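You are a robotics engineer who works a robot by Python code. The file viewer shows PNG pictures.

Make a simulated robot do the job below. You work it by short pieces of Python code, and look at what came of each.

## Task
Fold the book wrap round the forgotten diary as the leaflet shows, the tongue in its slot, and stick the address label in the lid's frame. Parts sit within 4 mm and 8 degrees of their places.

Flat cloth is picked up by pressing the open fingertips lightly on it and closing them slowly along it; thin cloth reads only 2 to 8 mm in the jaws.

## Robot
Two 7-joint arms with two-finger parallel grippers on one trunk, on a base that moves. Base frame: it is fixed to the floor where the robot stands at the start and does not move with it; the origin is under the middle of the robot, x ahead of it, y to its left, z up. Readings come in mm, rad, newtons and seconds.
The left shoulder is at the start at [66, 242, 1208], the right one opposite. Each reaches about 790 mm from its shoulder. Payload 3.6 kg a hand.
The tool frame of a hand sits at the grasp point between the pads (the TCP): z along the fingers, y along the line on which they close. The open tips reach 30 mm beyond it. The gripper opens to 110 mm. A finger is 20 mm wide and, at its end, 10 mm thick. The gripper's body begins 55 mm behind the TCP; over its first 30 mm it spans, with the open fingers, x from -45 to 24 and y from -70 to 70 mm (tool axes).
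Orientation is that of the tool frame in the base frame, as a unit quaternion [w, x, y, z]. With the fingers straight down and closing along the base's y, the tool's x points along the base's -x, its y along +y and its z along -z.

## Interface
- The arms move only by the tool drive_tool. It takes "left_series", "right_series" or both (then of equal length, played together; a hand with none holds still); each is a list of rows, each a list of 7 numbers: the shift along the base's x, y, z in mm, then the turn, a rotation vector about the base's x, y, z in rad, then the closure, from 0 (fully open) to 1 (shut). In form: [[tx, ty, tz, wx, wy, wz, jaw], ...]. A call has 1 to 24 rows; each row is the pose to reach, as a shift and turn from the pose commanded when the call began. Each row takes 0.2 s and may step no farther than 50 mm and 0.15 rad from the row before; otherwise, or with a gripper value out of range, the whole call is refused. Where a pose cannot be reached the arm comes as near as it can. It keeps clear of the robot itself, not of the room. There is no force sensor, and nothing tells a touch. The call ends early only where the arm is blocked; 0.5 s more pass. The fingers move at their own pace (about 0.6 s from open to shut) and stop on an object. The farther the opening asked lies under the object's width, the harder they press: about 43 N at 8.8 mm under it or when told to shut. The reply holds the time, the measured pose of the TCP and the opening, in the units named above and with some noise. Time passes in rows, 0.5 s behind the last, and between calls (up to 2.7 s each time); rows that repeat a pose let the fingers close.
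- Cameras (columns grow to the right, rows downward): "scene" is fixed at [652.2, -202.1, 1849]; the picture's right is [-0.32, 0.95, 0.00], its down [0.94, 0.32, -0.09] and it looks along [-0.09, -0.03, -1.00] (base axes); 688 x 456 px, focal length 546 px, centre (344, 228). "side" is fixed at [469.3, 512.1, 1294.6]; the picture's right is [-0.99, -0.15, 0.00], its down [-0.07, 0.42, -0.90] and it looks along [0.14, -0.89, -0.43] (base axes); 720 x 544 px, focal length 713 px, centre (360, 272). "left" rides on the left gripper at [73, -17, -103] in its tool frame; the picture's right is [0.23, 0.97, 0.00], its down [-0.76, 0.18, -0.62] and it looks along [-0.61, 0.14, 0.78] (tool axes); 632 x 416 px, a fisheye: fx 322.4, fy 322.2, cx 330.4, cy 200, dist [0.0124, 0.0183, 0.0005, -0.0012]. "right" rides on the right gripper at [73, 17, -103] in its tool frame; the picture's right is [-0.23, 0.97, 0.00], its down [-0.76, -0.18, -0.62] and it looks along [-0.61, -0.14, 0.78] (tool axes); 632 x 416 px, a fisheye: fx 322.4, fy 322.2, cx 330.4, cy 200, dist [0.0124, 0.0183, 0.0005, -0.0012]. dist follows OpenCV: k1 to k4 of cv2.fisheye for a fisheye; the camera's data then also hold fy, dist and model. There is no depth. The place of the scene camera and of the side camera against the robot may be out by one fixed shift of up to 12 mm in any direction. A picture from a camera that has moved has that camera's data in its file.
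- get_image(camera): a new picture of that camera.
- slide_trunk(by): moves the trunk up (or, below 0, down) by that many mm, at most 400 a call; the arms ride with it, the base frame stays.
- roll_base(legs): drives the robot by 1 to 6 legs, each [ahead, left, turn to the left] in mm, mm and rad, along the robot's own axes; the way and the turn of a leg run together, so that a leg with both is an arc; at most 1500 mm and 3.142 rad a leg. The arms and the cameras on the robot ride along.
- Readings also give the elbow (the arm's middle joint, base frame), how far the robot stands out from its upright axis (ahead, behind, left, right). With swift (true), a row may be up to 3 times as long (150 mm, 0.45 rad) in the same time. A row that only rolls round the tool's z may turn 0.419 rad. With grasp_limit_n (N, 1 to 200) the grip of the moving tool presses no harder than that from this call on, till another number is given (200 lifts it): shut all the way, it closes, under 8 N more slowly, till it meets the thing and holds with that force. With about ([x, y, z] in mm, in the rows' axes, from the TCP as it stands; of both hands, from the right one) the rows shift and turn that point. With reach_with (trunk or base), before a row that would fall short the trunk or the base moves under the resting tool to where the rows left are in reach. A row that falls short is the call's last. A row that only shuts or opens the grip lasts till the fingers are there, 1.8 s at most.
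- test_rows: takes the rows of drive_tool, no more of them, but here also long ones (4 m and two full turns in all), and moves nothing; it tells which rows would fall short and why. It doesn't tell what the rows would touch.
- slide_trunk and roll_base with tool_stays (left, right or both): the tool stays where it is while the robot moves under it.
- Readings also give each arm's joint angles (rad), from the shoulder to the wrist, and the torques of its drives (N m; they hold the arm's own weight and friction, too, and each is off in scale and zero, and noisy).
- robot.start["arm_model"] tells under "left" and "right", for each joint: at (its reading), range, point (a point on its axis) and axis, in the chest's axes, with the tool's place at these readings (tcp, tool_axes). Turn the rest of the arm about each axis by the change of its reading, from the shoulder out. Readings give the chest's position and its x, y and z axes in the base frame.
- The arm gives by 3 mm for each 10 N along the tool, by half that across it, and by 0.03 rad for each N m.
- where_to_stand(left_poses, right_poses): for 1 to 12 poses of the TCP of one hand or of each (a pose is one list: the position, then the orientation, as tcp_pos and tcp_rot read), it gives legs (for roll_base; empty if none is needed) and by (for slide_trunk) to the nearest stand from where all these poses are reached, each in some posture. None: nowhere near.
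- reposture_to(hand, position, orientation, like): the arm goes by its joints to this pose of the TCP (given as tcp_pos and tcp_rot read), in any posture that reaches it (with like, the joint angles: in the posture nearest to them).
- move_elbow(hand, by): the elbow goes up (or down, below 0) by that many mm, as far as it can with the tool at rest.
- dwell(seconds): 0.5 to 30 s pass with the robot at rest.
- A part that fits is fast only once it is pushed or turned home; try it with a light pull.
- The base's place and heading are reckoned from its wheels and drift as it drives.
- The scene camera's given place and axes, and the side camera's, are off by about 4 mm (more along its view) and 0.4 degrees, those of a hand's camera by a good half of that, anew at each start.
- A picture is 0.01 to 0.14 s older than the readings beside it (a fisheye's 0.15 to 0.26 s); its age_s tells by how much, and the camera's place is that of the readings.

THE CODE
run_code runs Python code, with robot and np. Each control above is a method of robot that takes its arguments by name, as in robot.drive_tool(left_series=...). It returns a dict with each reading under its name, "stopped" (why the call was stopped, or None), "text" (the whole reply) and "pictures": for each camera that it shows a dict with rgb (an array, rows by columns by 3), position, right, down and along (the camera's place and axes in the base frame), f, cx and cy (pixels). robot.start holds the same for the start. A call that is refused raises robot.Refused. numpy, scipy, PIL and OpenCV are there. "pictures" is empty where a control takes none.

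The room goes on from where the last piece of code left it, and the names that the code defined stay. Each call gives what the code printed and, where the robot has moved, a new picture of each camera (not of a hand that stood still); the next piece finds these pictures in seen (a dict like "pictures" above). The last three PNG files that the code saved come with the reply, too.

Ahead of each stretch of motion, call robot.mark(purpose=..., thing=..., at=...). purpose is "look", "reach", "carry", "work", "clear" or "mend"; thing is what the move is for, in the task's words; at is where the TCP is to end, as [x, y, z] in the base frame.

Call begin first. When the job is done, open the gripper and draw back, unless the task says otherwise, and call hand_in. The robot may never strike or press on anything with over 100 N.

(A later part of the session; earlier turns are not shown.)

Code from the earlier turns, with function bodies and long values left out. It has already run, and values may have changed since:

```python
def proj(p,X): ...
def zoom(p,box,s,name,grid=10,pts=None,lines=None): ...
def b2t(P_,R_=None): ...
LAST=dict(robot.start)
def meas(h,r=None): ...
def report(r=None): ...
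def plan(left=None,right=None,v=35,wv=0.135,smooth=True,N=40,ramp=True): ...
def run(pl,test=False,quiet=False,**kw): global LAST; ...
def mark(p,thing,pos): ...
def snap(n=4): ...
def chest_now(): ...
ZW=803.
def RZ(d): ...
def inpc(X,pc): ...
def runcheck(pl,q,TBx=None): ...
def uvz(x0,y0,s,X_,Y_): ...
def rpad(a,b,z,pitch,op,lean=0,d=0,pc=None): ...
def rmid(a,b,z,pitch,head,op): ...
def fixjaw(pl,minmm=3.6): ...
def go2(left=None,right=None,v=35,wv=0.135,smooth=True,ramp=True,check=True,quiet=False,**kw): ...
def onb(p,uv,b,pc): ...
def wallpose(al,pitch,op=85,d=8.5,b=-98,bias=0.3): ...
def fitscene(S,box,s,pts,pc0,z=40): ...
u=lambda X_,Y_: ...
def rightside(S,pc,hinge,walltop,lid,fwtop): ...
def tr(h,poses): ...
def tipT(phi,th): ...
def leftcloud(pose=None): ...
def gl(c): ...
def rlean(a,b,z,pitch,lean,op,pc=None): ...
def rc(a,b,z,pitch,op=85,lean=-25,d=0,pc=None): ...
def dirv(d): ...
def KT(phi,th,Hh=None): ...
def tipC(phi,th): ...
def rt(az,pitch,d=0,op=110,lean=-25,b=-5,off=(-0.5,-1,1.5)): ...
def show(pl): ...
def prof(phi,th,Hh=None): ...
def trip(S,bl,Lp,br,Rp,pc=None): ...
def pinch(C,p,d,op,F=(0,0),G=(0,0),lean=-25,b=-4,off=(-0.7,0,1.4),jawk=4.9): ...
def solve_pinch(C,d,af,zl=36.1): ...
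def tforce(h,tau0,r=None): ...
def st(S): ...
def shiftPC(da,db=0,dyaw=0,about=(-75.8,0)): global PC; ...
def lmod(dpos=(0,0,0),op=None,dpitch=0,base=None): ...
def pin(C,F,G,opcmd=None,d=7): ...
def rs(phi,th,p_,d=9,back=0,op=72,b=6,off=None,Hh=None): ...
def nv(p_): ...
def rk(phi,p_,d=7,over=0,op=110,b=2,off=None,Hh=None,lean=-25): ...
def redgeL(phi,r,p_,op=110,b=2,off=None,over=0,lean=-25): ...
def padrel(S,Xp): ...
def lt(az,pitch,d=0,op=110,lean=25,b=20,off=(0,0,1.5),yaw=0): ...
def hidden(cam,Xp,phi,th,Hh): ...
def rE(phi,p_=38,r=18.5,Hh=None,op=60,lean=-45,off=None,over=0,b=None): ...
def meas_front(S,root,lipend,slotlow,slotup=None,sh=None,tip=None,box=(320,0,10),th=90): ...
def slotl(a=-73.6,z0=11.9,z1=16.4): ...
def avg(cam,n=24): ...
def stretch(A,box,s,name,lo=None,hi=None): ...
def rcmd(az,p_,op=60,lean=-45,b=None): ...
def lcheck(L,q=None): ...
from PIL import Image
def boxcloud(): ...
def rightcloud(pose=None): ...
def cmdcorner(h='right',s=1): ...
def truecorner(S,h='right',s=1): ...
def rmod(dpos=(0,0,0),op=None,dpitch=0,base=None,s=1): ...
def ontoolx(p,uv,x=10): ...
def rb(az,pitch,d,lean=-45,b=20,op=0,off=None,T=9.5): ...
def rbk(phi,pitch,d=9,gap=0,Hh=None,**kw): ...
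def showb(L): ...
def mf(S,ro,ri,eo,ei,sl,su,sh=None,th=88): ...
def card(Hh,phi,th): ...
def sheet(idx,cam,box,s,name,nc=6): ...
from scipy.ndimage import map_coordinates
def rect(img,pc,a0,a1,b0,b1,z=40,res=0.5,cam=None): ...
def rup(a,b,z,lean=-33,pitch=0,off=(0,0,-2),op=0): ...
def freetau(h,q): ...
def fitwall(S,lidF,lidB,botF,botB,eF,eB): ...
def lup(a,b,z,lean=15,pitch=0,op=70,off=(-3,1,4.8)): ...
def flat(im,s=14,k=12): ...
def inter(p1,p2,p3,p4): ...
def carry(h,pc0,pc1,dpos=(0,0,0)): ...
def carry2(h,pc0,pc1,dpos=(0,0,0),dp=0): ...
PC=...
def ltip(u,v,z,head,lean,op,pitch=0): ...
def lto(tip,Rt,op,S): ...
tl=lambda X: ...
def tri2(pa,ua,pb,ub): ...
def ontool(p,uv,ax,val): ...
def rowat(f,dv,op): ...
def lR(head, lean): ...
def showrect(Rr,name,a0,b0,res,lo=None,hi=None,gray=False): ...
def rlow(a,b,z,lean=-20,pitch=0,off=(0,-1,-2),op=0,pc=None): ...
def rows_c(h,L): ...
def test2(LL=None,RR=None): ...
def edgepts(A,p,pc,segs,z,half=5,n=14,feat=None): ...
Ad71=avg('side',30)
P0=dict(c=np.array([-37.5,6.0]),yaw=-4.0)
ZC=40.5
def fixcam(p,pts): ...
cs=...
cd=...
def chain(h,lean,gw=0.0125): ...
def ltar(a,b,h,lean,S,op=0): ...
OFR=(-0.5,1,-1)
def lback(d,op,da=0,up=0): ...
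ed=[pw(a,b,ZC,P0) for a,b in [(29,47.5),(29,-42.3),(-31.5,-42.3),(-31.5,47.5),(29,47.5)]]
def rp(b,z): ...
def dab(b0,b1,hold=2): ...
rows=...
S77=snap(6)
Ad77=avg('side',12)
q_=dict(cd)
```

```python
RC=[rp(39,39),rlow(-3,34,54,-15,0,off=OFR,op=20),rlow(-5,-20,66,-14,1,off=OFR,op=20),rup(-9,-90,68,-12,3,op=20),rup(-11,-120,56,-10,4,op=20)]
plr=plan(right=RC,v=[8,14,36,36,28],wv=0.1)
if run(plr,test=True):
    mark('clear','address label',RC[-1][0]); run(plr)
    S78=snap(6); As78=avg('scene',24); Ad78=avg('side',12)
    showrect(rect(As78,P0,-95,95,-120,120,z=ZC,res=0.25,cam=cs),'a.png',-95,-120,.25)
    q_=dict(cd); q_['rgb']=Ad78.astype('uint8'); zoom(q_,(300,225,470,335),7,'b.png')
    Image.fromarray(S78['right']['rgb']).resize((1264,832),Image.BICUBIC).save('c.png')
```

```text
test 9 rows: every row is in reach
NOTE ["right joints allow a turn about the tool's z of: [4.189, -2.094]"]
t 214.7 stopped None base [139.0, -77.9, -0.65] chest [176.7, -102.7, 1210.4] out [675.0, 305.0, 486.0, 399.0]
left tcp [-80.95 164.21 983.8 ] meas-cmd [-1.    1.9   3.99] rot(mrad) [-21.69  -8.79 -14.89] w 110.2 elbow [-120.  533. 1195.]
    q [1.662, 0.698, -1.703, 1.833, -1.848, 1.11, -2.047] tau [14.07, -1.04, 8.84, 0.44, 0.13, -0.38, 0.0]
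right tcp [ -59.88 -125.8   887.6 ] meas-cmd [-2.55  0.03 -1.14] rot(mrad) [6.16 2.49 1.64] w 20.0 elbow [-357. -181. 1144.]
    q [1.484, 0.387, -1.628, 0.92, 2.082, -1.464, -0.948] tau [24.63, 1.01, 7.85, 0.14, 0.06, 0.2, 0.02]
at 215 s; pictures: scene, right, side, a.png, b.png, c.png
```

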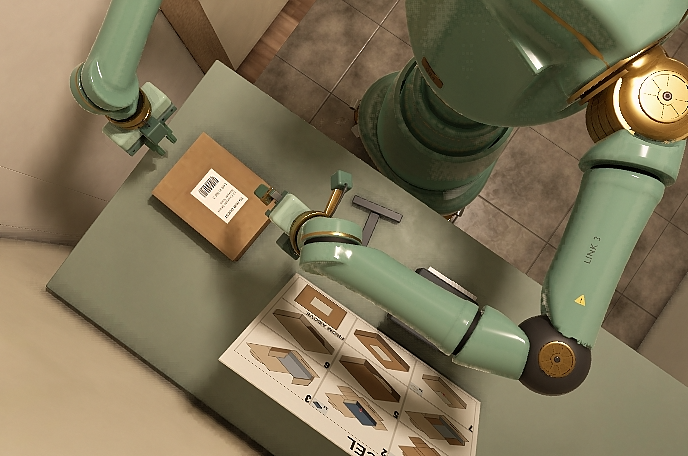

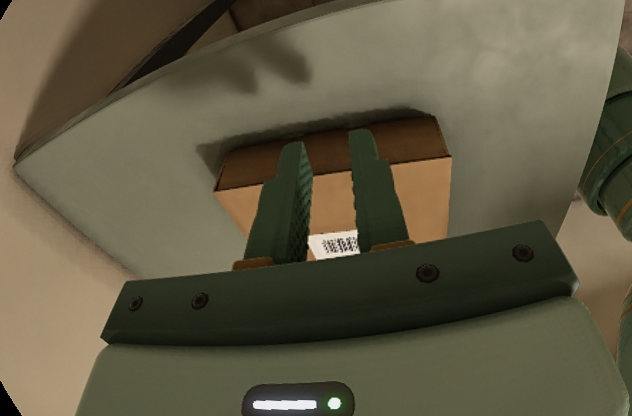

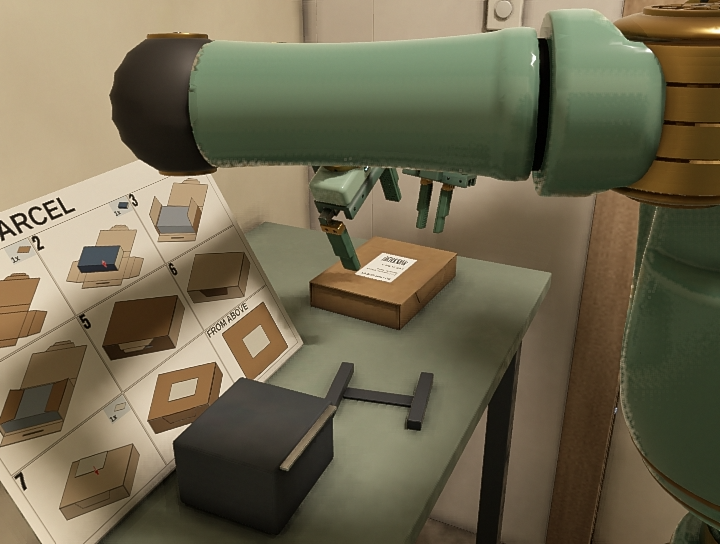

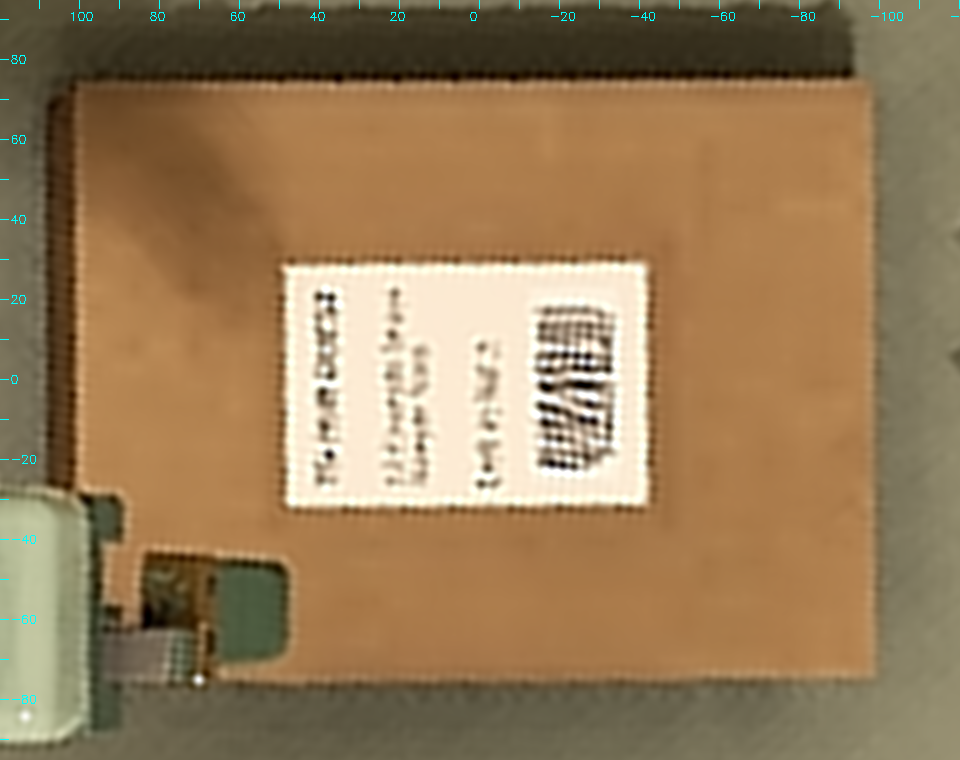

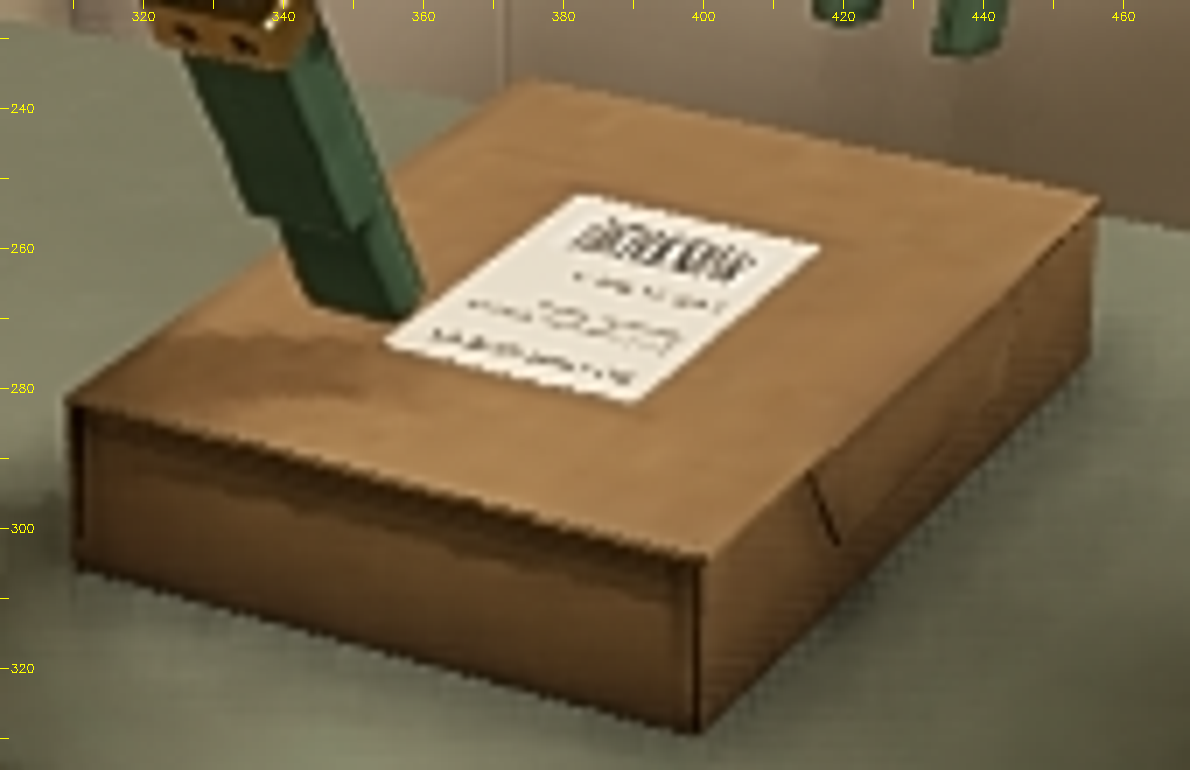

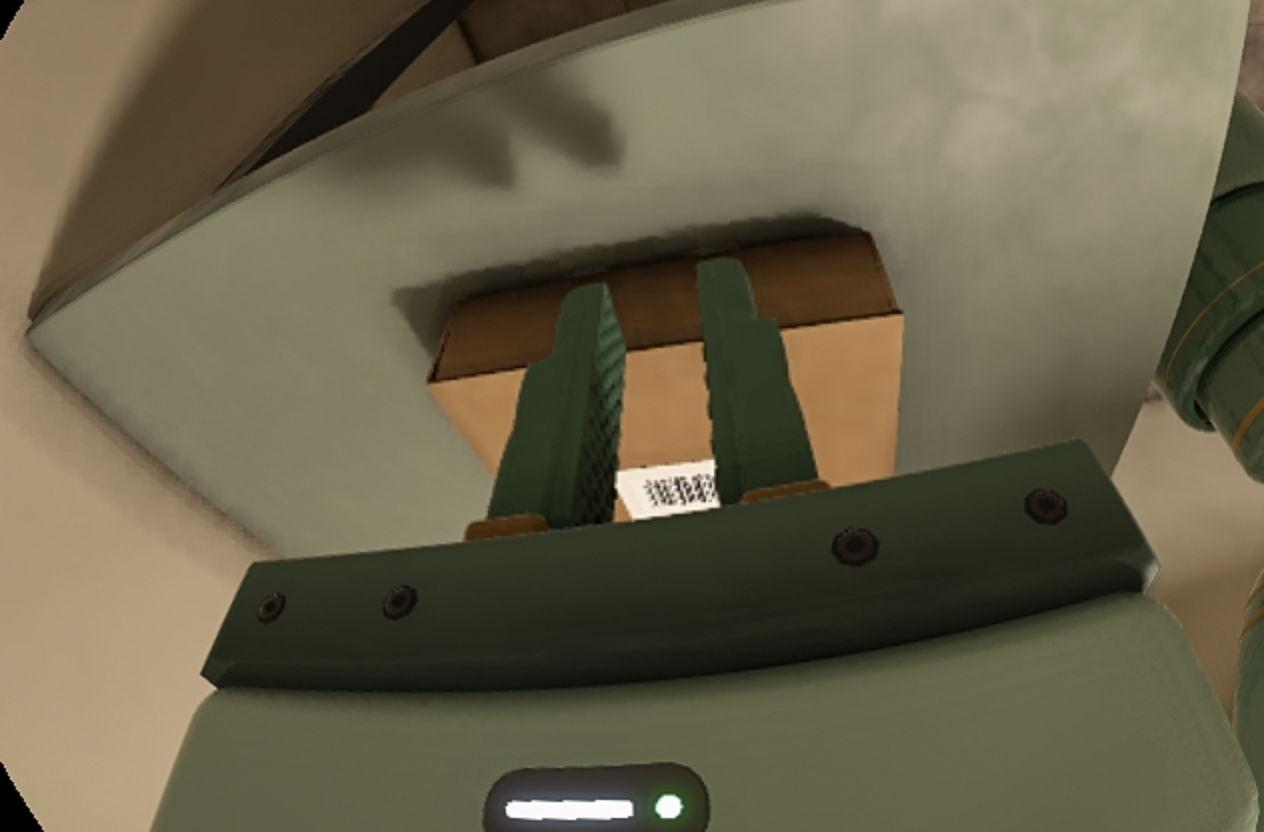

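```python
Ar78=avg('right',16)
LAST=robot.dwell(seconds=25)
S79=snap(4); Ar79=avg('right',16); As79=avg('scene',24)
def pair(A,B,box,s,name):
    x0,y0,x1,y1=box; im=np.vstack([A[y0:y1,x0:x1],B[y0:y1,x0:x1]]); im=(255*(np.clip(im,0,255)/255)**.7).astype('uint8')
    Image.fromarray(im).resize((int(im.shape[1]*s),int(im.shape[0]*s)),Image.BICUBIC).save(name)
pair(Ar78,Ar79,(200,105,465,205),5,'a.png')
showrect(rect(As79,P0,-95,95,-120,120,z=ZC,res=0.25,cam=cs),'b.png',-95,-120,.25)
print(LAST['time'])
```

```text
239.7
at 240 s; pictures: scene, side, a.png, b.png
```

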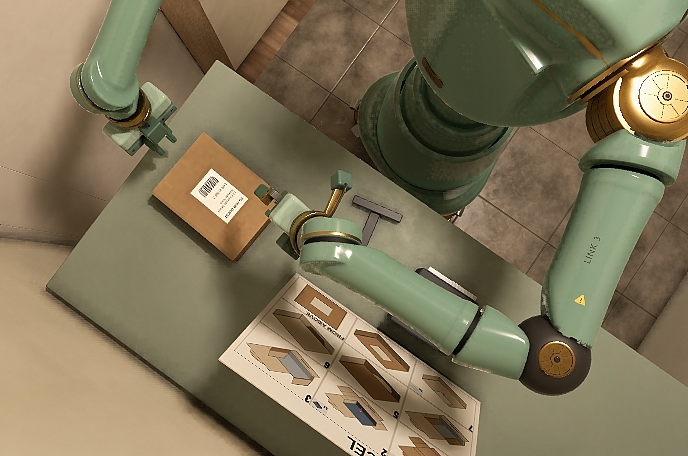

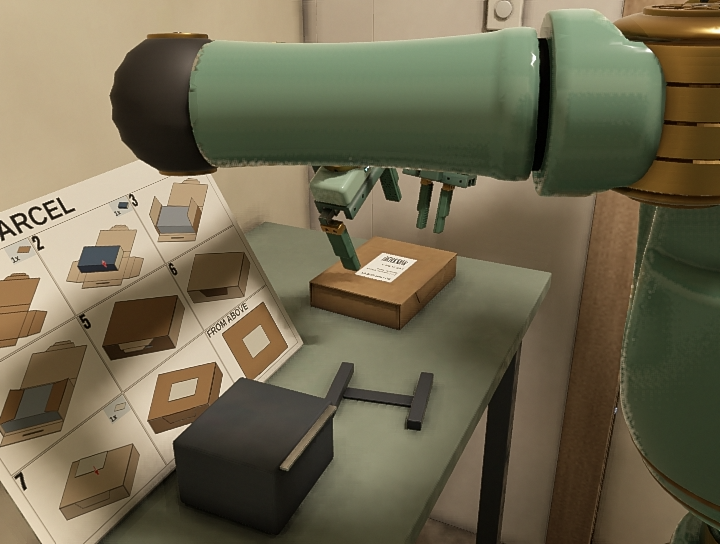

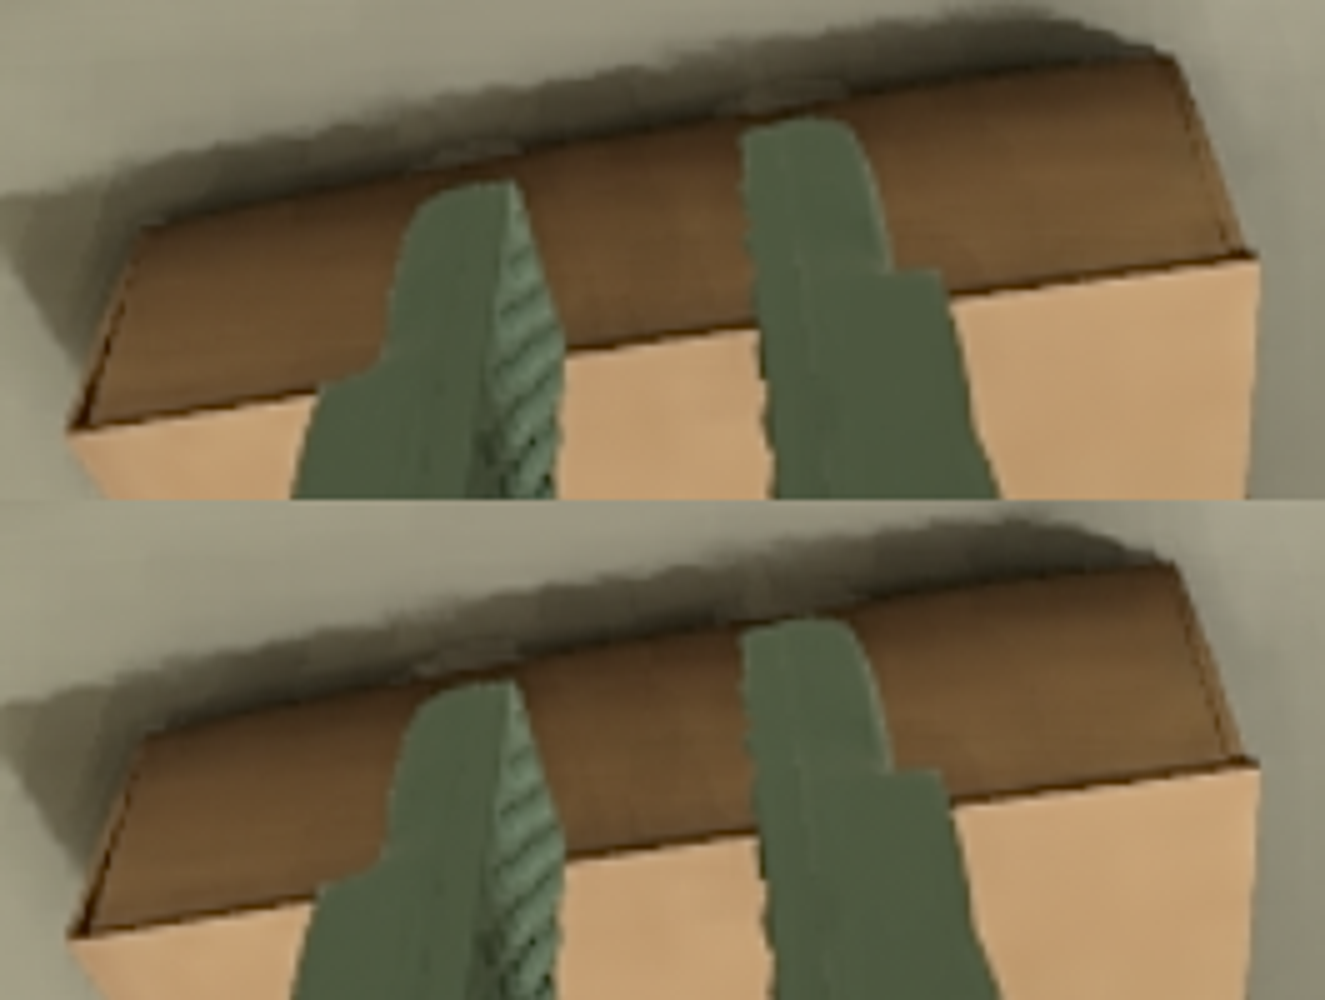

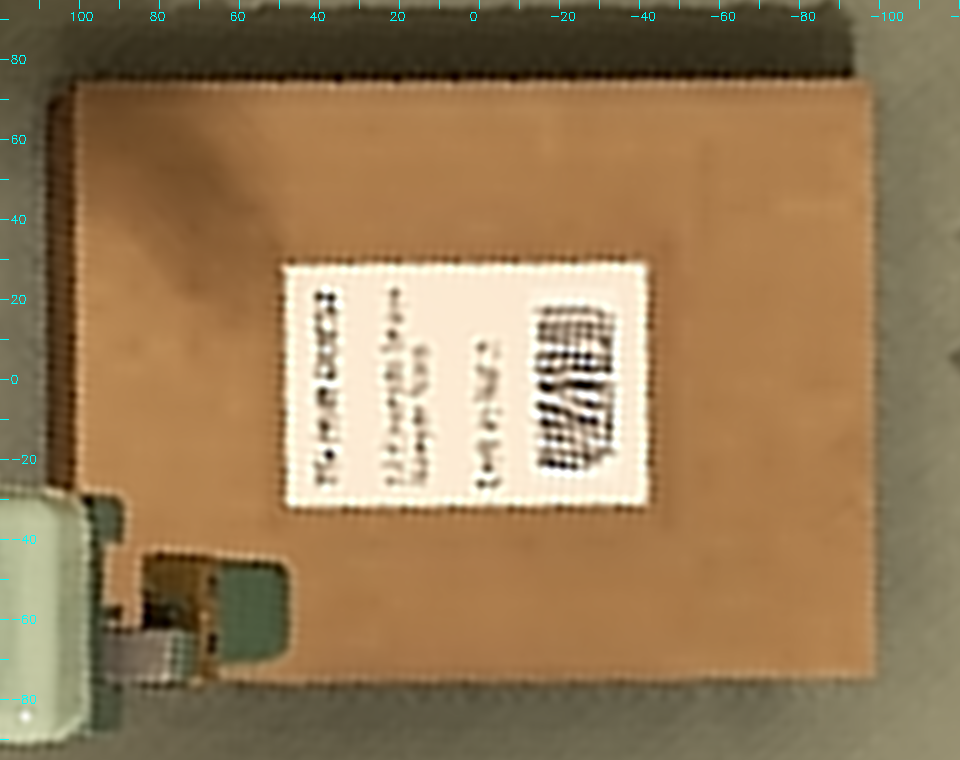

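```python
Ad79=avg('side',30)
def two(A,B,box,s,name):
    x0,y0,x1,y1=box; im=np.hstack([A[y0:y1,x0:x1],B[y0:y1,x0:x1]]); lo,hi=np.percentile(im,[0.3,99]); im=(255*np.clip((im-lo)/(hi-lo),0,1)**.8).astype('uint8')
    Image.fromarray(im).resize((int(im.shape[1]*s),int(im.shape[0]*s)),Image.BICUBIC).save(name)
two(Ad71,Ad79,(392,245,462,335),10,'a.png')
u=lambda x,y:uvz(200,105,5,x,y-500)
fitwall(S79,u(1259,768),u(68,940),u(1178,560),u(140,733),[u(1165,572),u(1226,756)],[u(146,748),u(92,925)])
Rf=rect(Ad79,P0,-95,95,-120,120,z=ZC,res=0.25,cam=cd)
# front face, rectified
def face(A,cam,a=-75.5):
    bb=np.arange(110,-110,-.2); zz=np.arange(48,-6,-.2); Z,B=np.meshgrid(zz,bb,indexing='ij')
    X=(RZ(P0['yaw'])@np.stack([0*B.ravel()+a,B.ravel(),Z.ravel()])).T+[*P0['c'],ZW]; uv=proj(cam,X)
    return np.stack([map_coordinates(A[...,c],[uv[:,1],uv[:,0]],order=3).reshape(B.shape) for c in range(3)],-1)
im=np.vstack([face(Ad71,cd),face(Ad79,cd)]); Image.fromarray((255*np.clip((im-10)/130,0,1)).astype('uint8')).save('b.png')
zoom(avg('left',16).astype('uint8'),(170,0,390,210),5,'c.png')
```

```text
da,db,dz,dyaw [-2.12  0.79 -4.9   0.43] res [ 0.1 -0.4 -0.5 -0.2 -0.   0.5  0.5  0.3  0.1]
front [[-71.7, -98.4, 0.5], [-71.7, -96.9, 35.7]] w 92.4
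back [[71.7, -100.6, 5.2], [71.7, -98.9, 38.3]] w 92.9
finger edge [ -11.3 -120.5   61. ]
at 240 s; pictures: a.png, b.png, c.png
```

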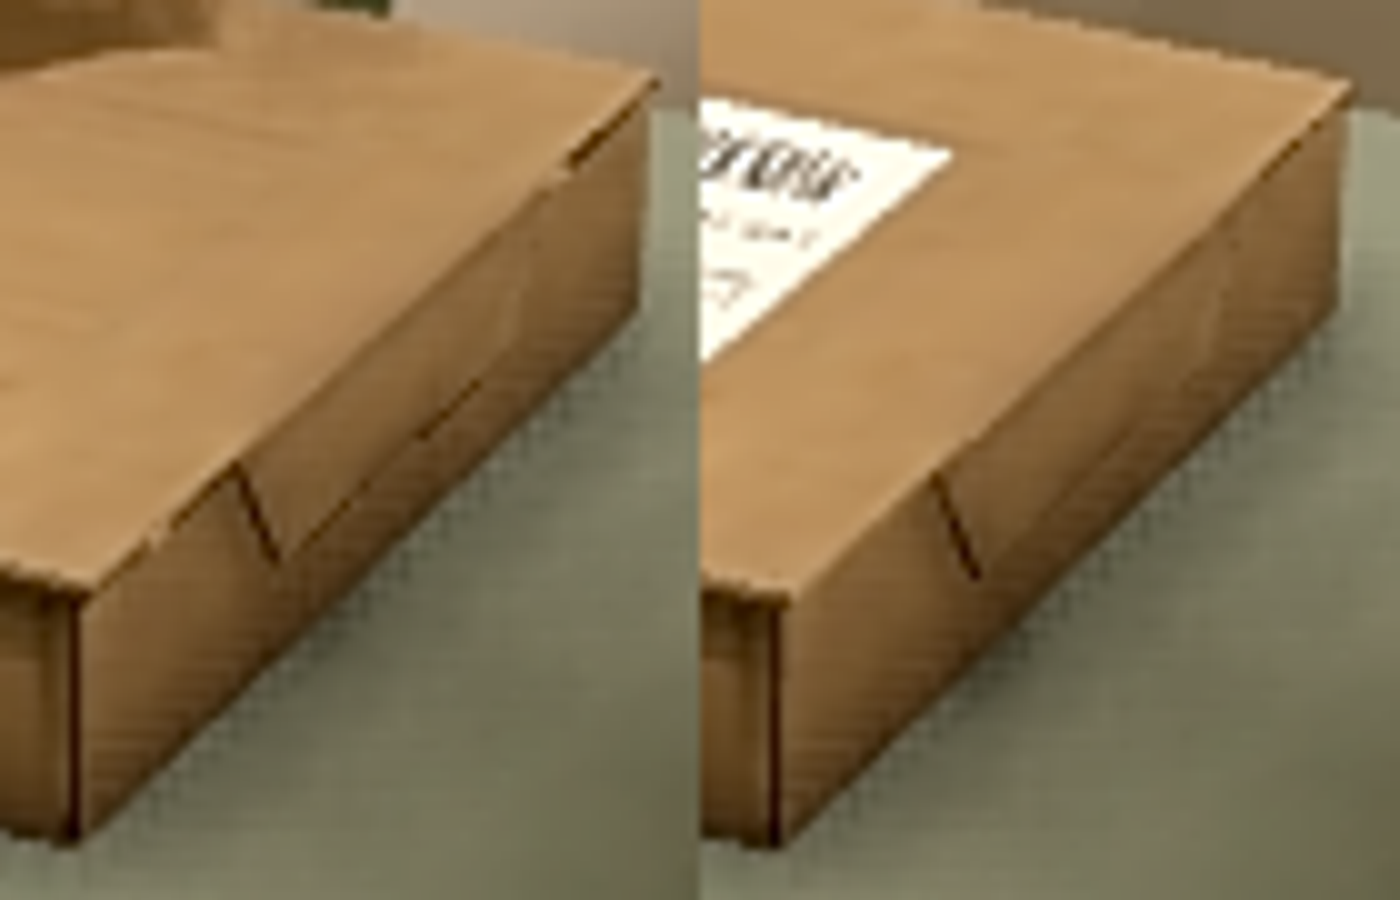

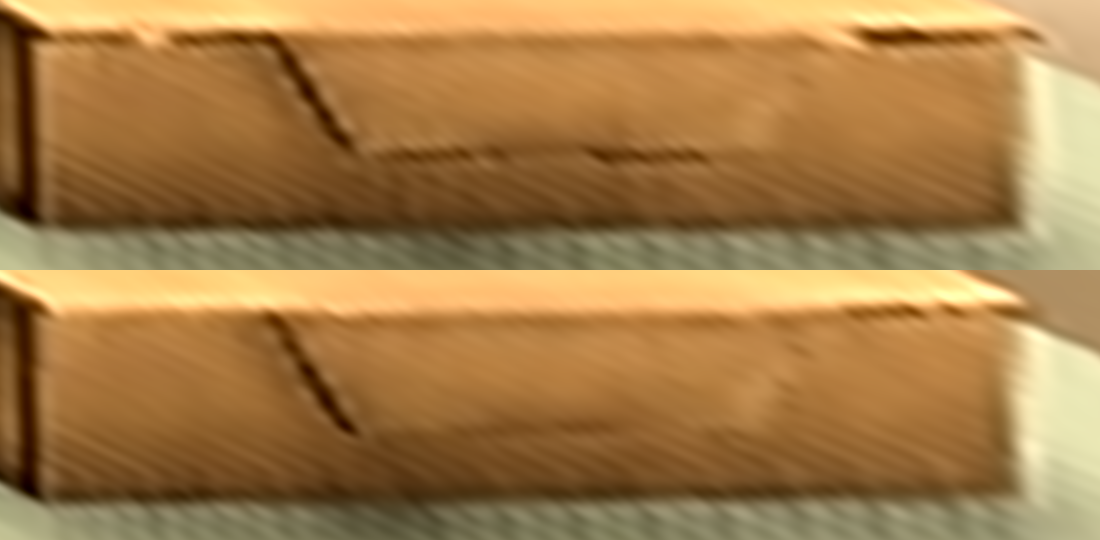

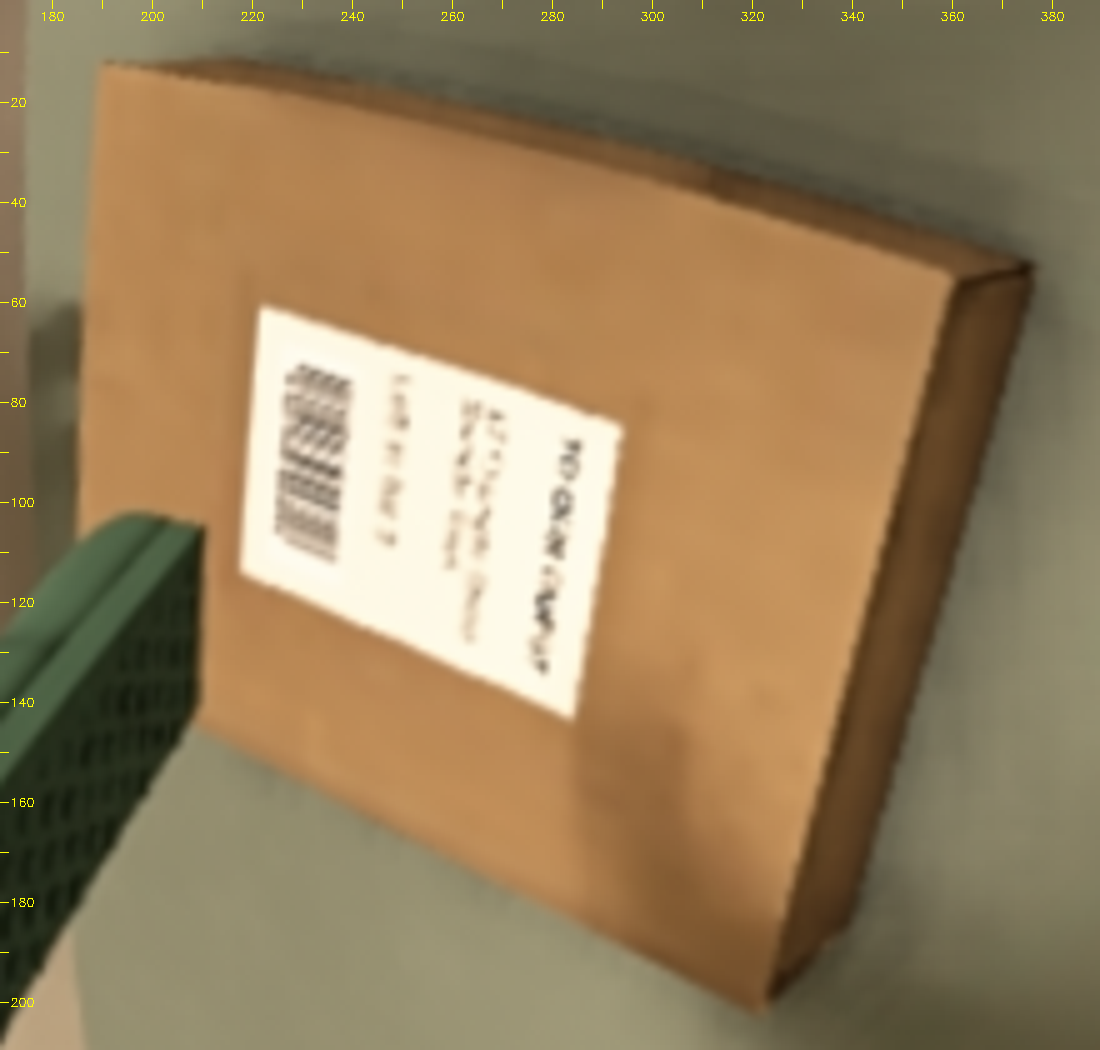

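```python
RE=[rup(-22,-123,88,-8,6,op=60),rup(-55,-122,140,-6,10,op=110)]
plr=fixjaw(plan(right=RE,v=28,wv=0.1)); TL=leftcloud(); ch=chest_now()
q=runcheck(plr,np.array(LAST['right_joint angles']))
if run(plr,test=True):
    mark('clear','book wrap',RE[-1][0]); run(plr)
    S80=snap(6); As80=avg('scene',24)
    showrect(rect(As80,P0,-95,95,-120,120,z=ZC,res=0.25,cam=cs),'a.png',-95,-120,.25)
    Image.fromarray(S80['right']['rgb']).resize((1264,832),Image.BICUBIC).save('b.png')
    s0=robot.start['pictures']['scene']['rgb']
    Image.fromarray(np.vstack([s0,As80.astype('uint8')])).resize((1032,1368),Image.BICUBIC).save('c.png')
```

```text
op 36 [ -13. -131.   67.] f-box 35.9 b-box 114 table 64 142 L 182 0.0 [ 1.51  0.42 -1.64  0.98  2.06 -1.46 -0.91] [-359. -187. 1150.] [ -78. -156. 1087.]
op 61 [ -22. -133.   90.] f-box 54.5 b-box 136 table 85 164 L 180 0.0 [ 1.56  0.49 -1.65  1.13  2.04 -1.47 -0.82] [-371. -205. 1165.] [ -92. -152. 1109.]
op 84 [ -34. -133.  111.] f-box 72.0 b-box 156 table 104 183 L 179 0.0 [ 1.6   0.56 -1.66  1.28  2.01 -1.46 -0.74] [-386. -222. 1178.] [-110. -147. 1130.]
op 102 [ -48. -132.  131.] f-box 91.7 b-box 176 table 121 201 L 181 0.0 [ 1.64  0.63 -1.67  1.42  1.99 -1.47 -0.66] [-400. -235. 1190.] [-129. -142. 1150.]
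op 110 [ -55. -132.  141.] f-box 102.6 b-box 186 table 130 211 L 183 0.0 [ 1.66  0.66 -1.67  1.48  1.98 -1.47 -0.62] [-407. -241. 1196.] [-138. -140. 1159.]
test 5 rows: every row is in reach
NOTE ["right joints allow a turn about the tool's z of: [4.014, -2.443]"]
t 241.8 stopped None base [139.0, -77.9, -0.65] chest [176.6, -102.6, 1210.9] out [639.0, 305.0, 486.0, 479.0]
left tcp [-80.85 163.51 982.9 ] meas-cmd [-0.89  1.2   3.09] rot(mrad) [-21.69  -8.79 -14.89] w 110.2 elbow [-120.  533. 1195.]
    q [1.66, 0.696, -1.703, 1.831, -1.848, 1.108, -2.047] tau [13.65, -0.45, 8.27, 0.82, 0.17, -0.38, 0.01]
right tcp [-107.04 -121.55  971.  ] meas-cmd [-2.77  1.01 -2.35] rot(mrad) [ 3.48  2.31 -3.11] w 110.1 elbow [-410. -244. 1201.]
    q [1.674, 0.656, -1.696, 1.487, 1.988, -1.454, -0.62] tau [23.36, -0.08, 10.23, 0.1, -0.07, 0.15, 0.05]
at 242 s; pictures: scene, right, side, a.png, b.png, c.png
```

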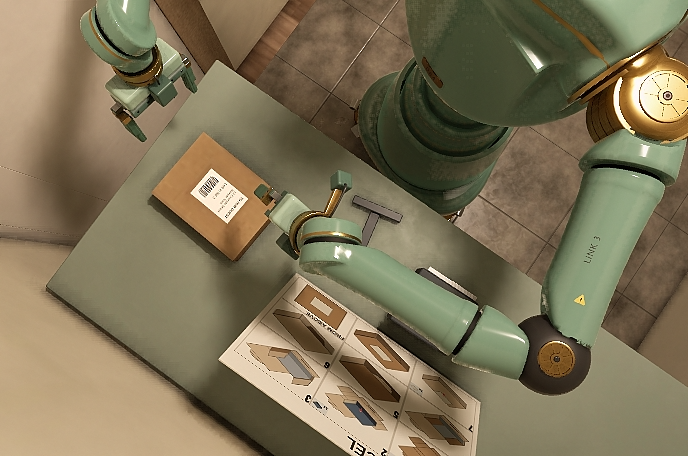

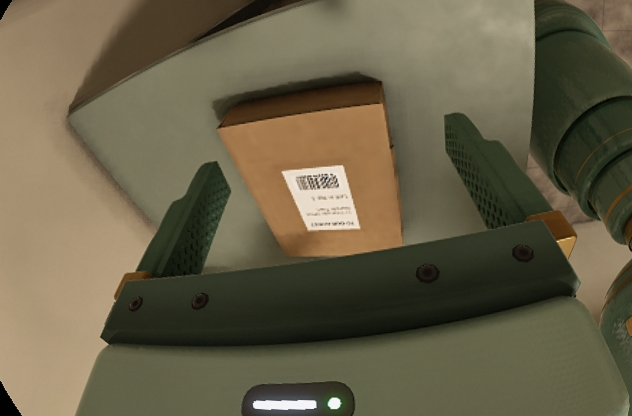

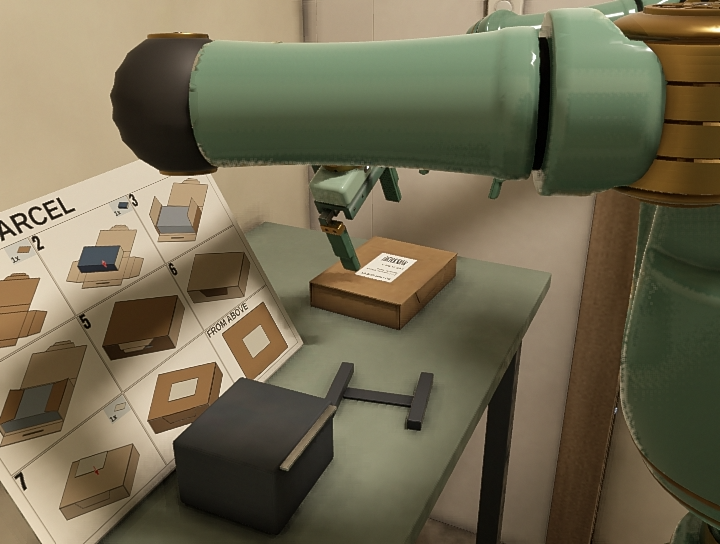

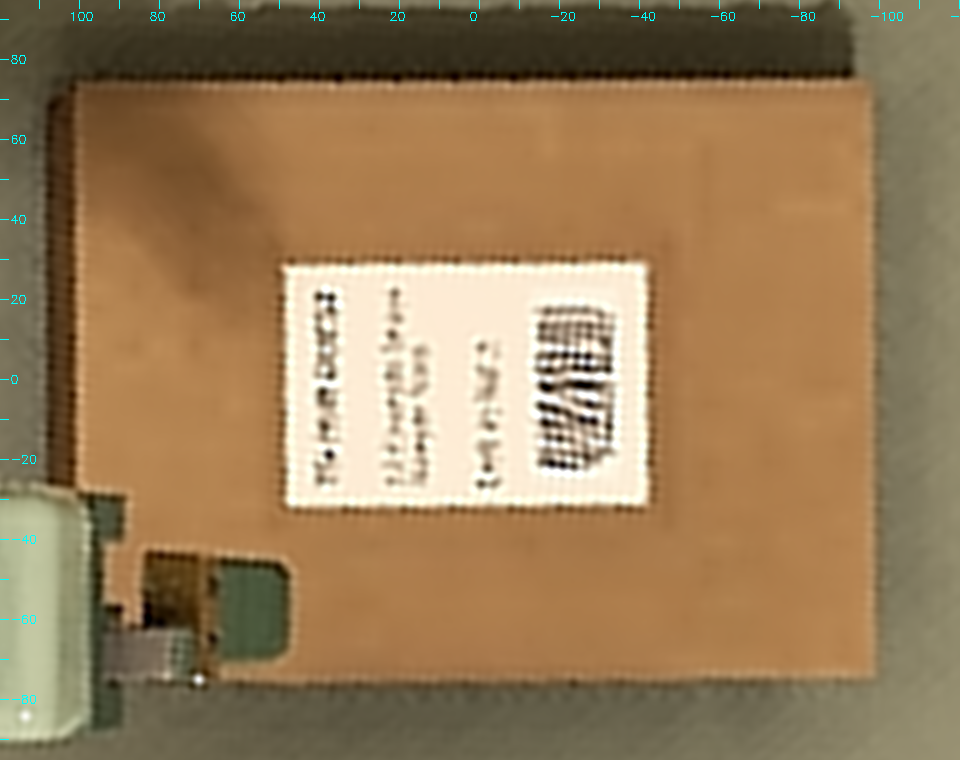

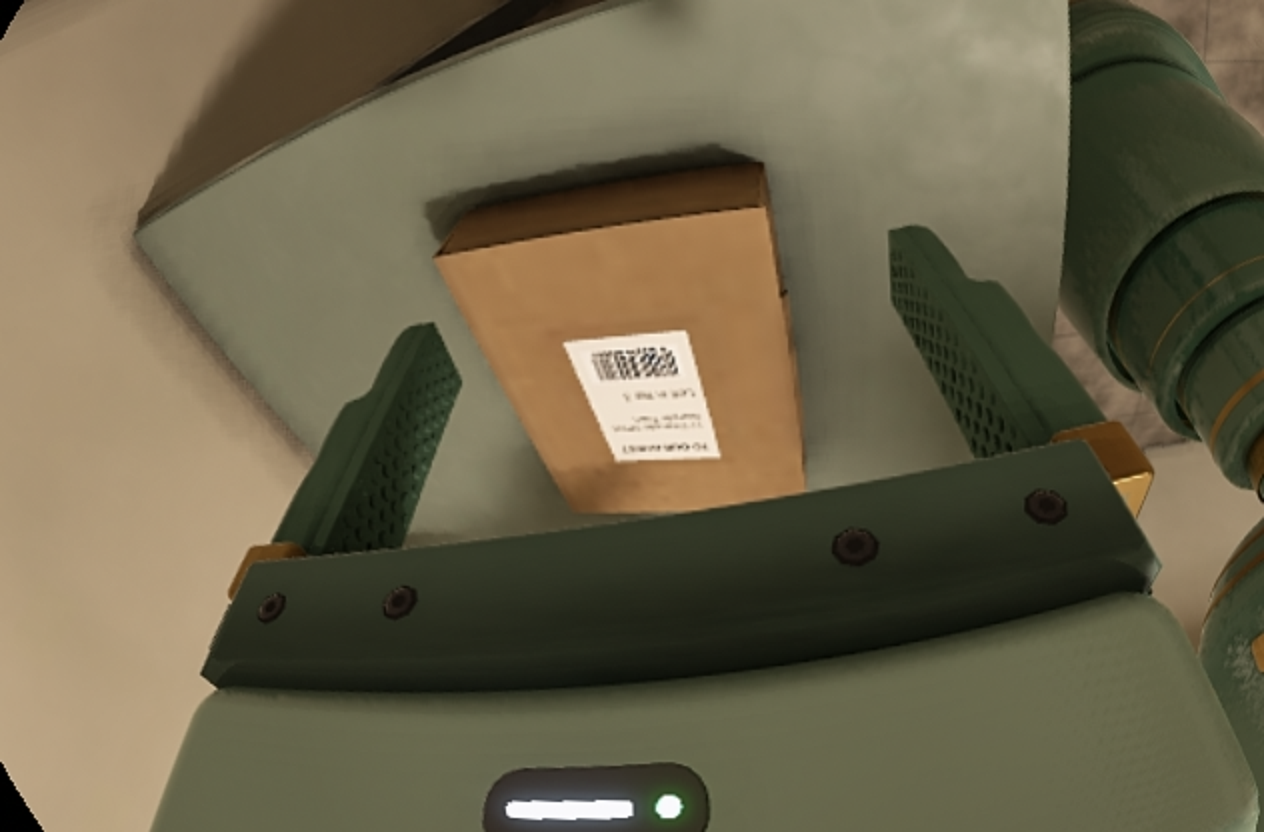

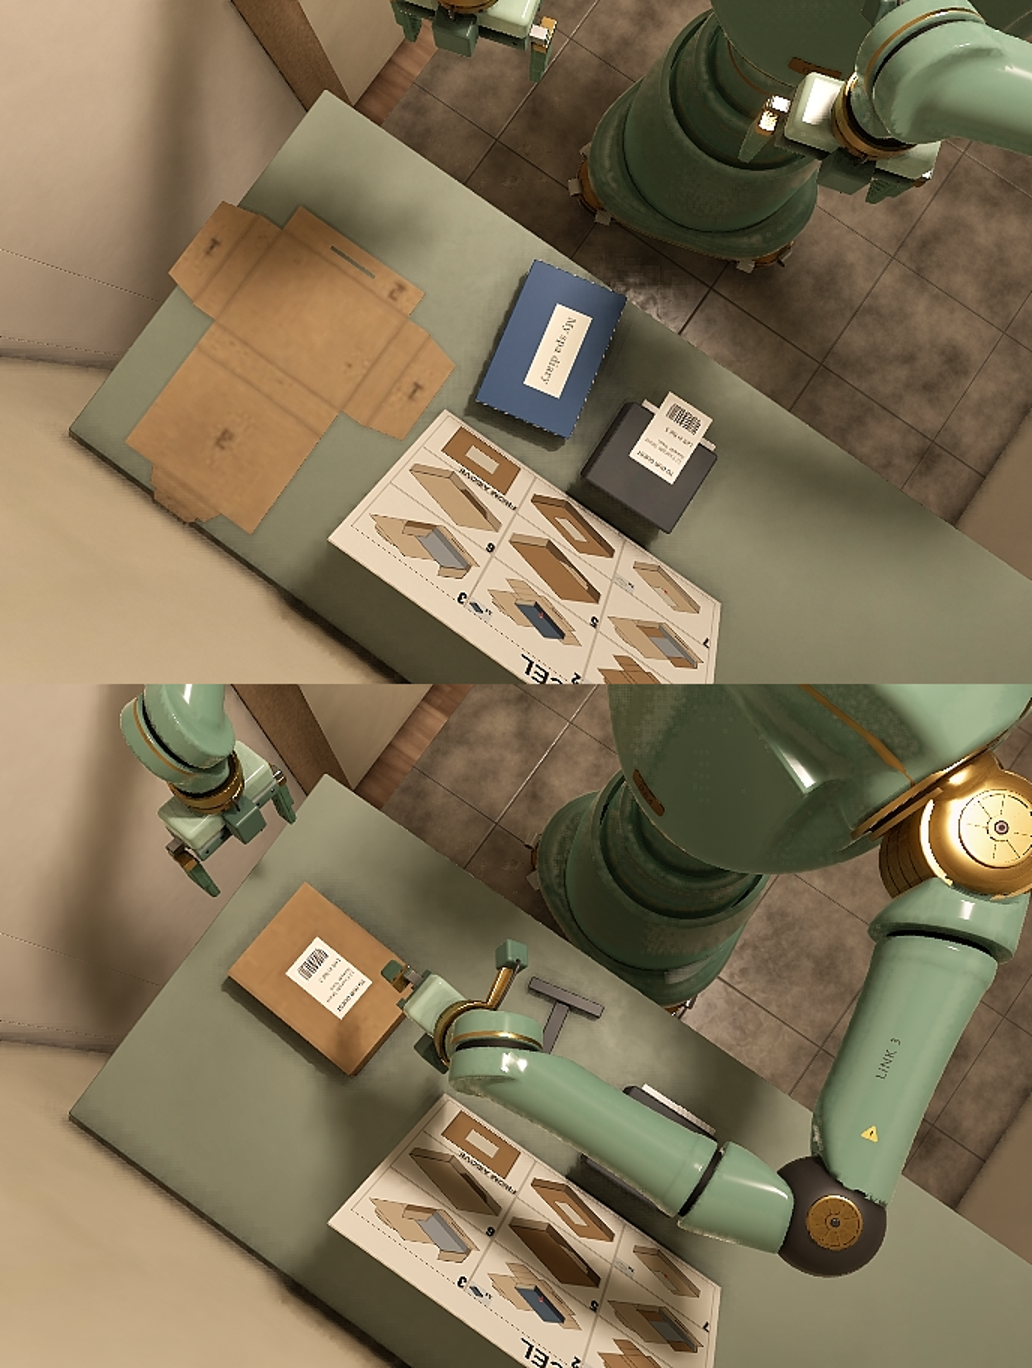

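Request:
hand_in()

```text
Handed in.
```

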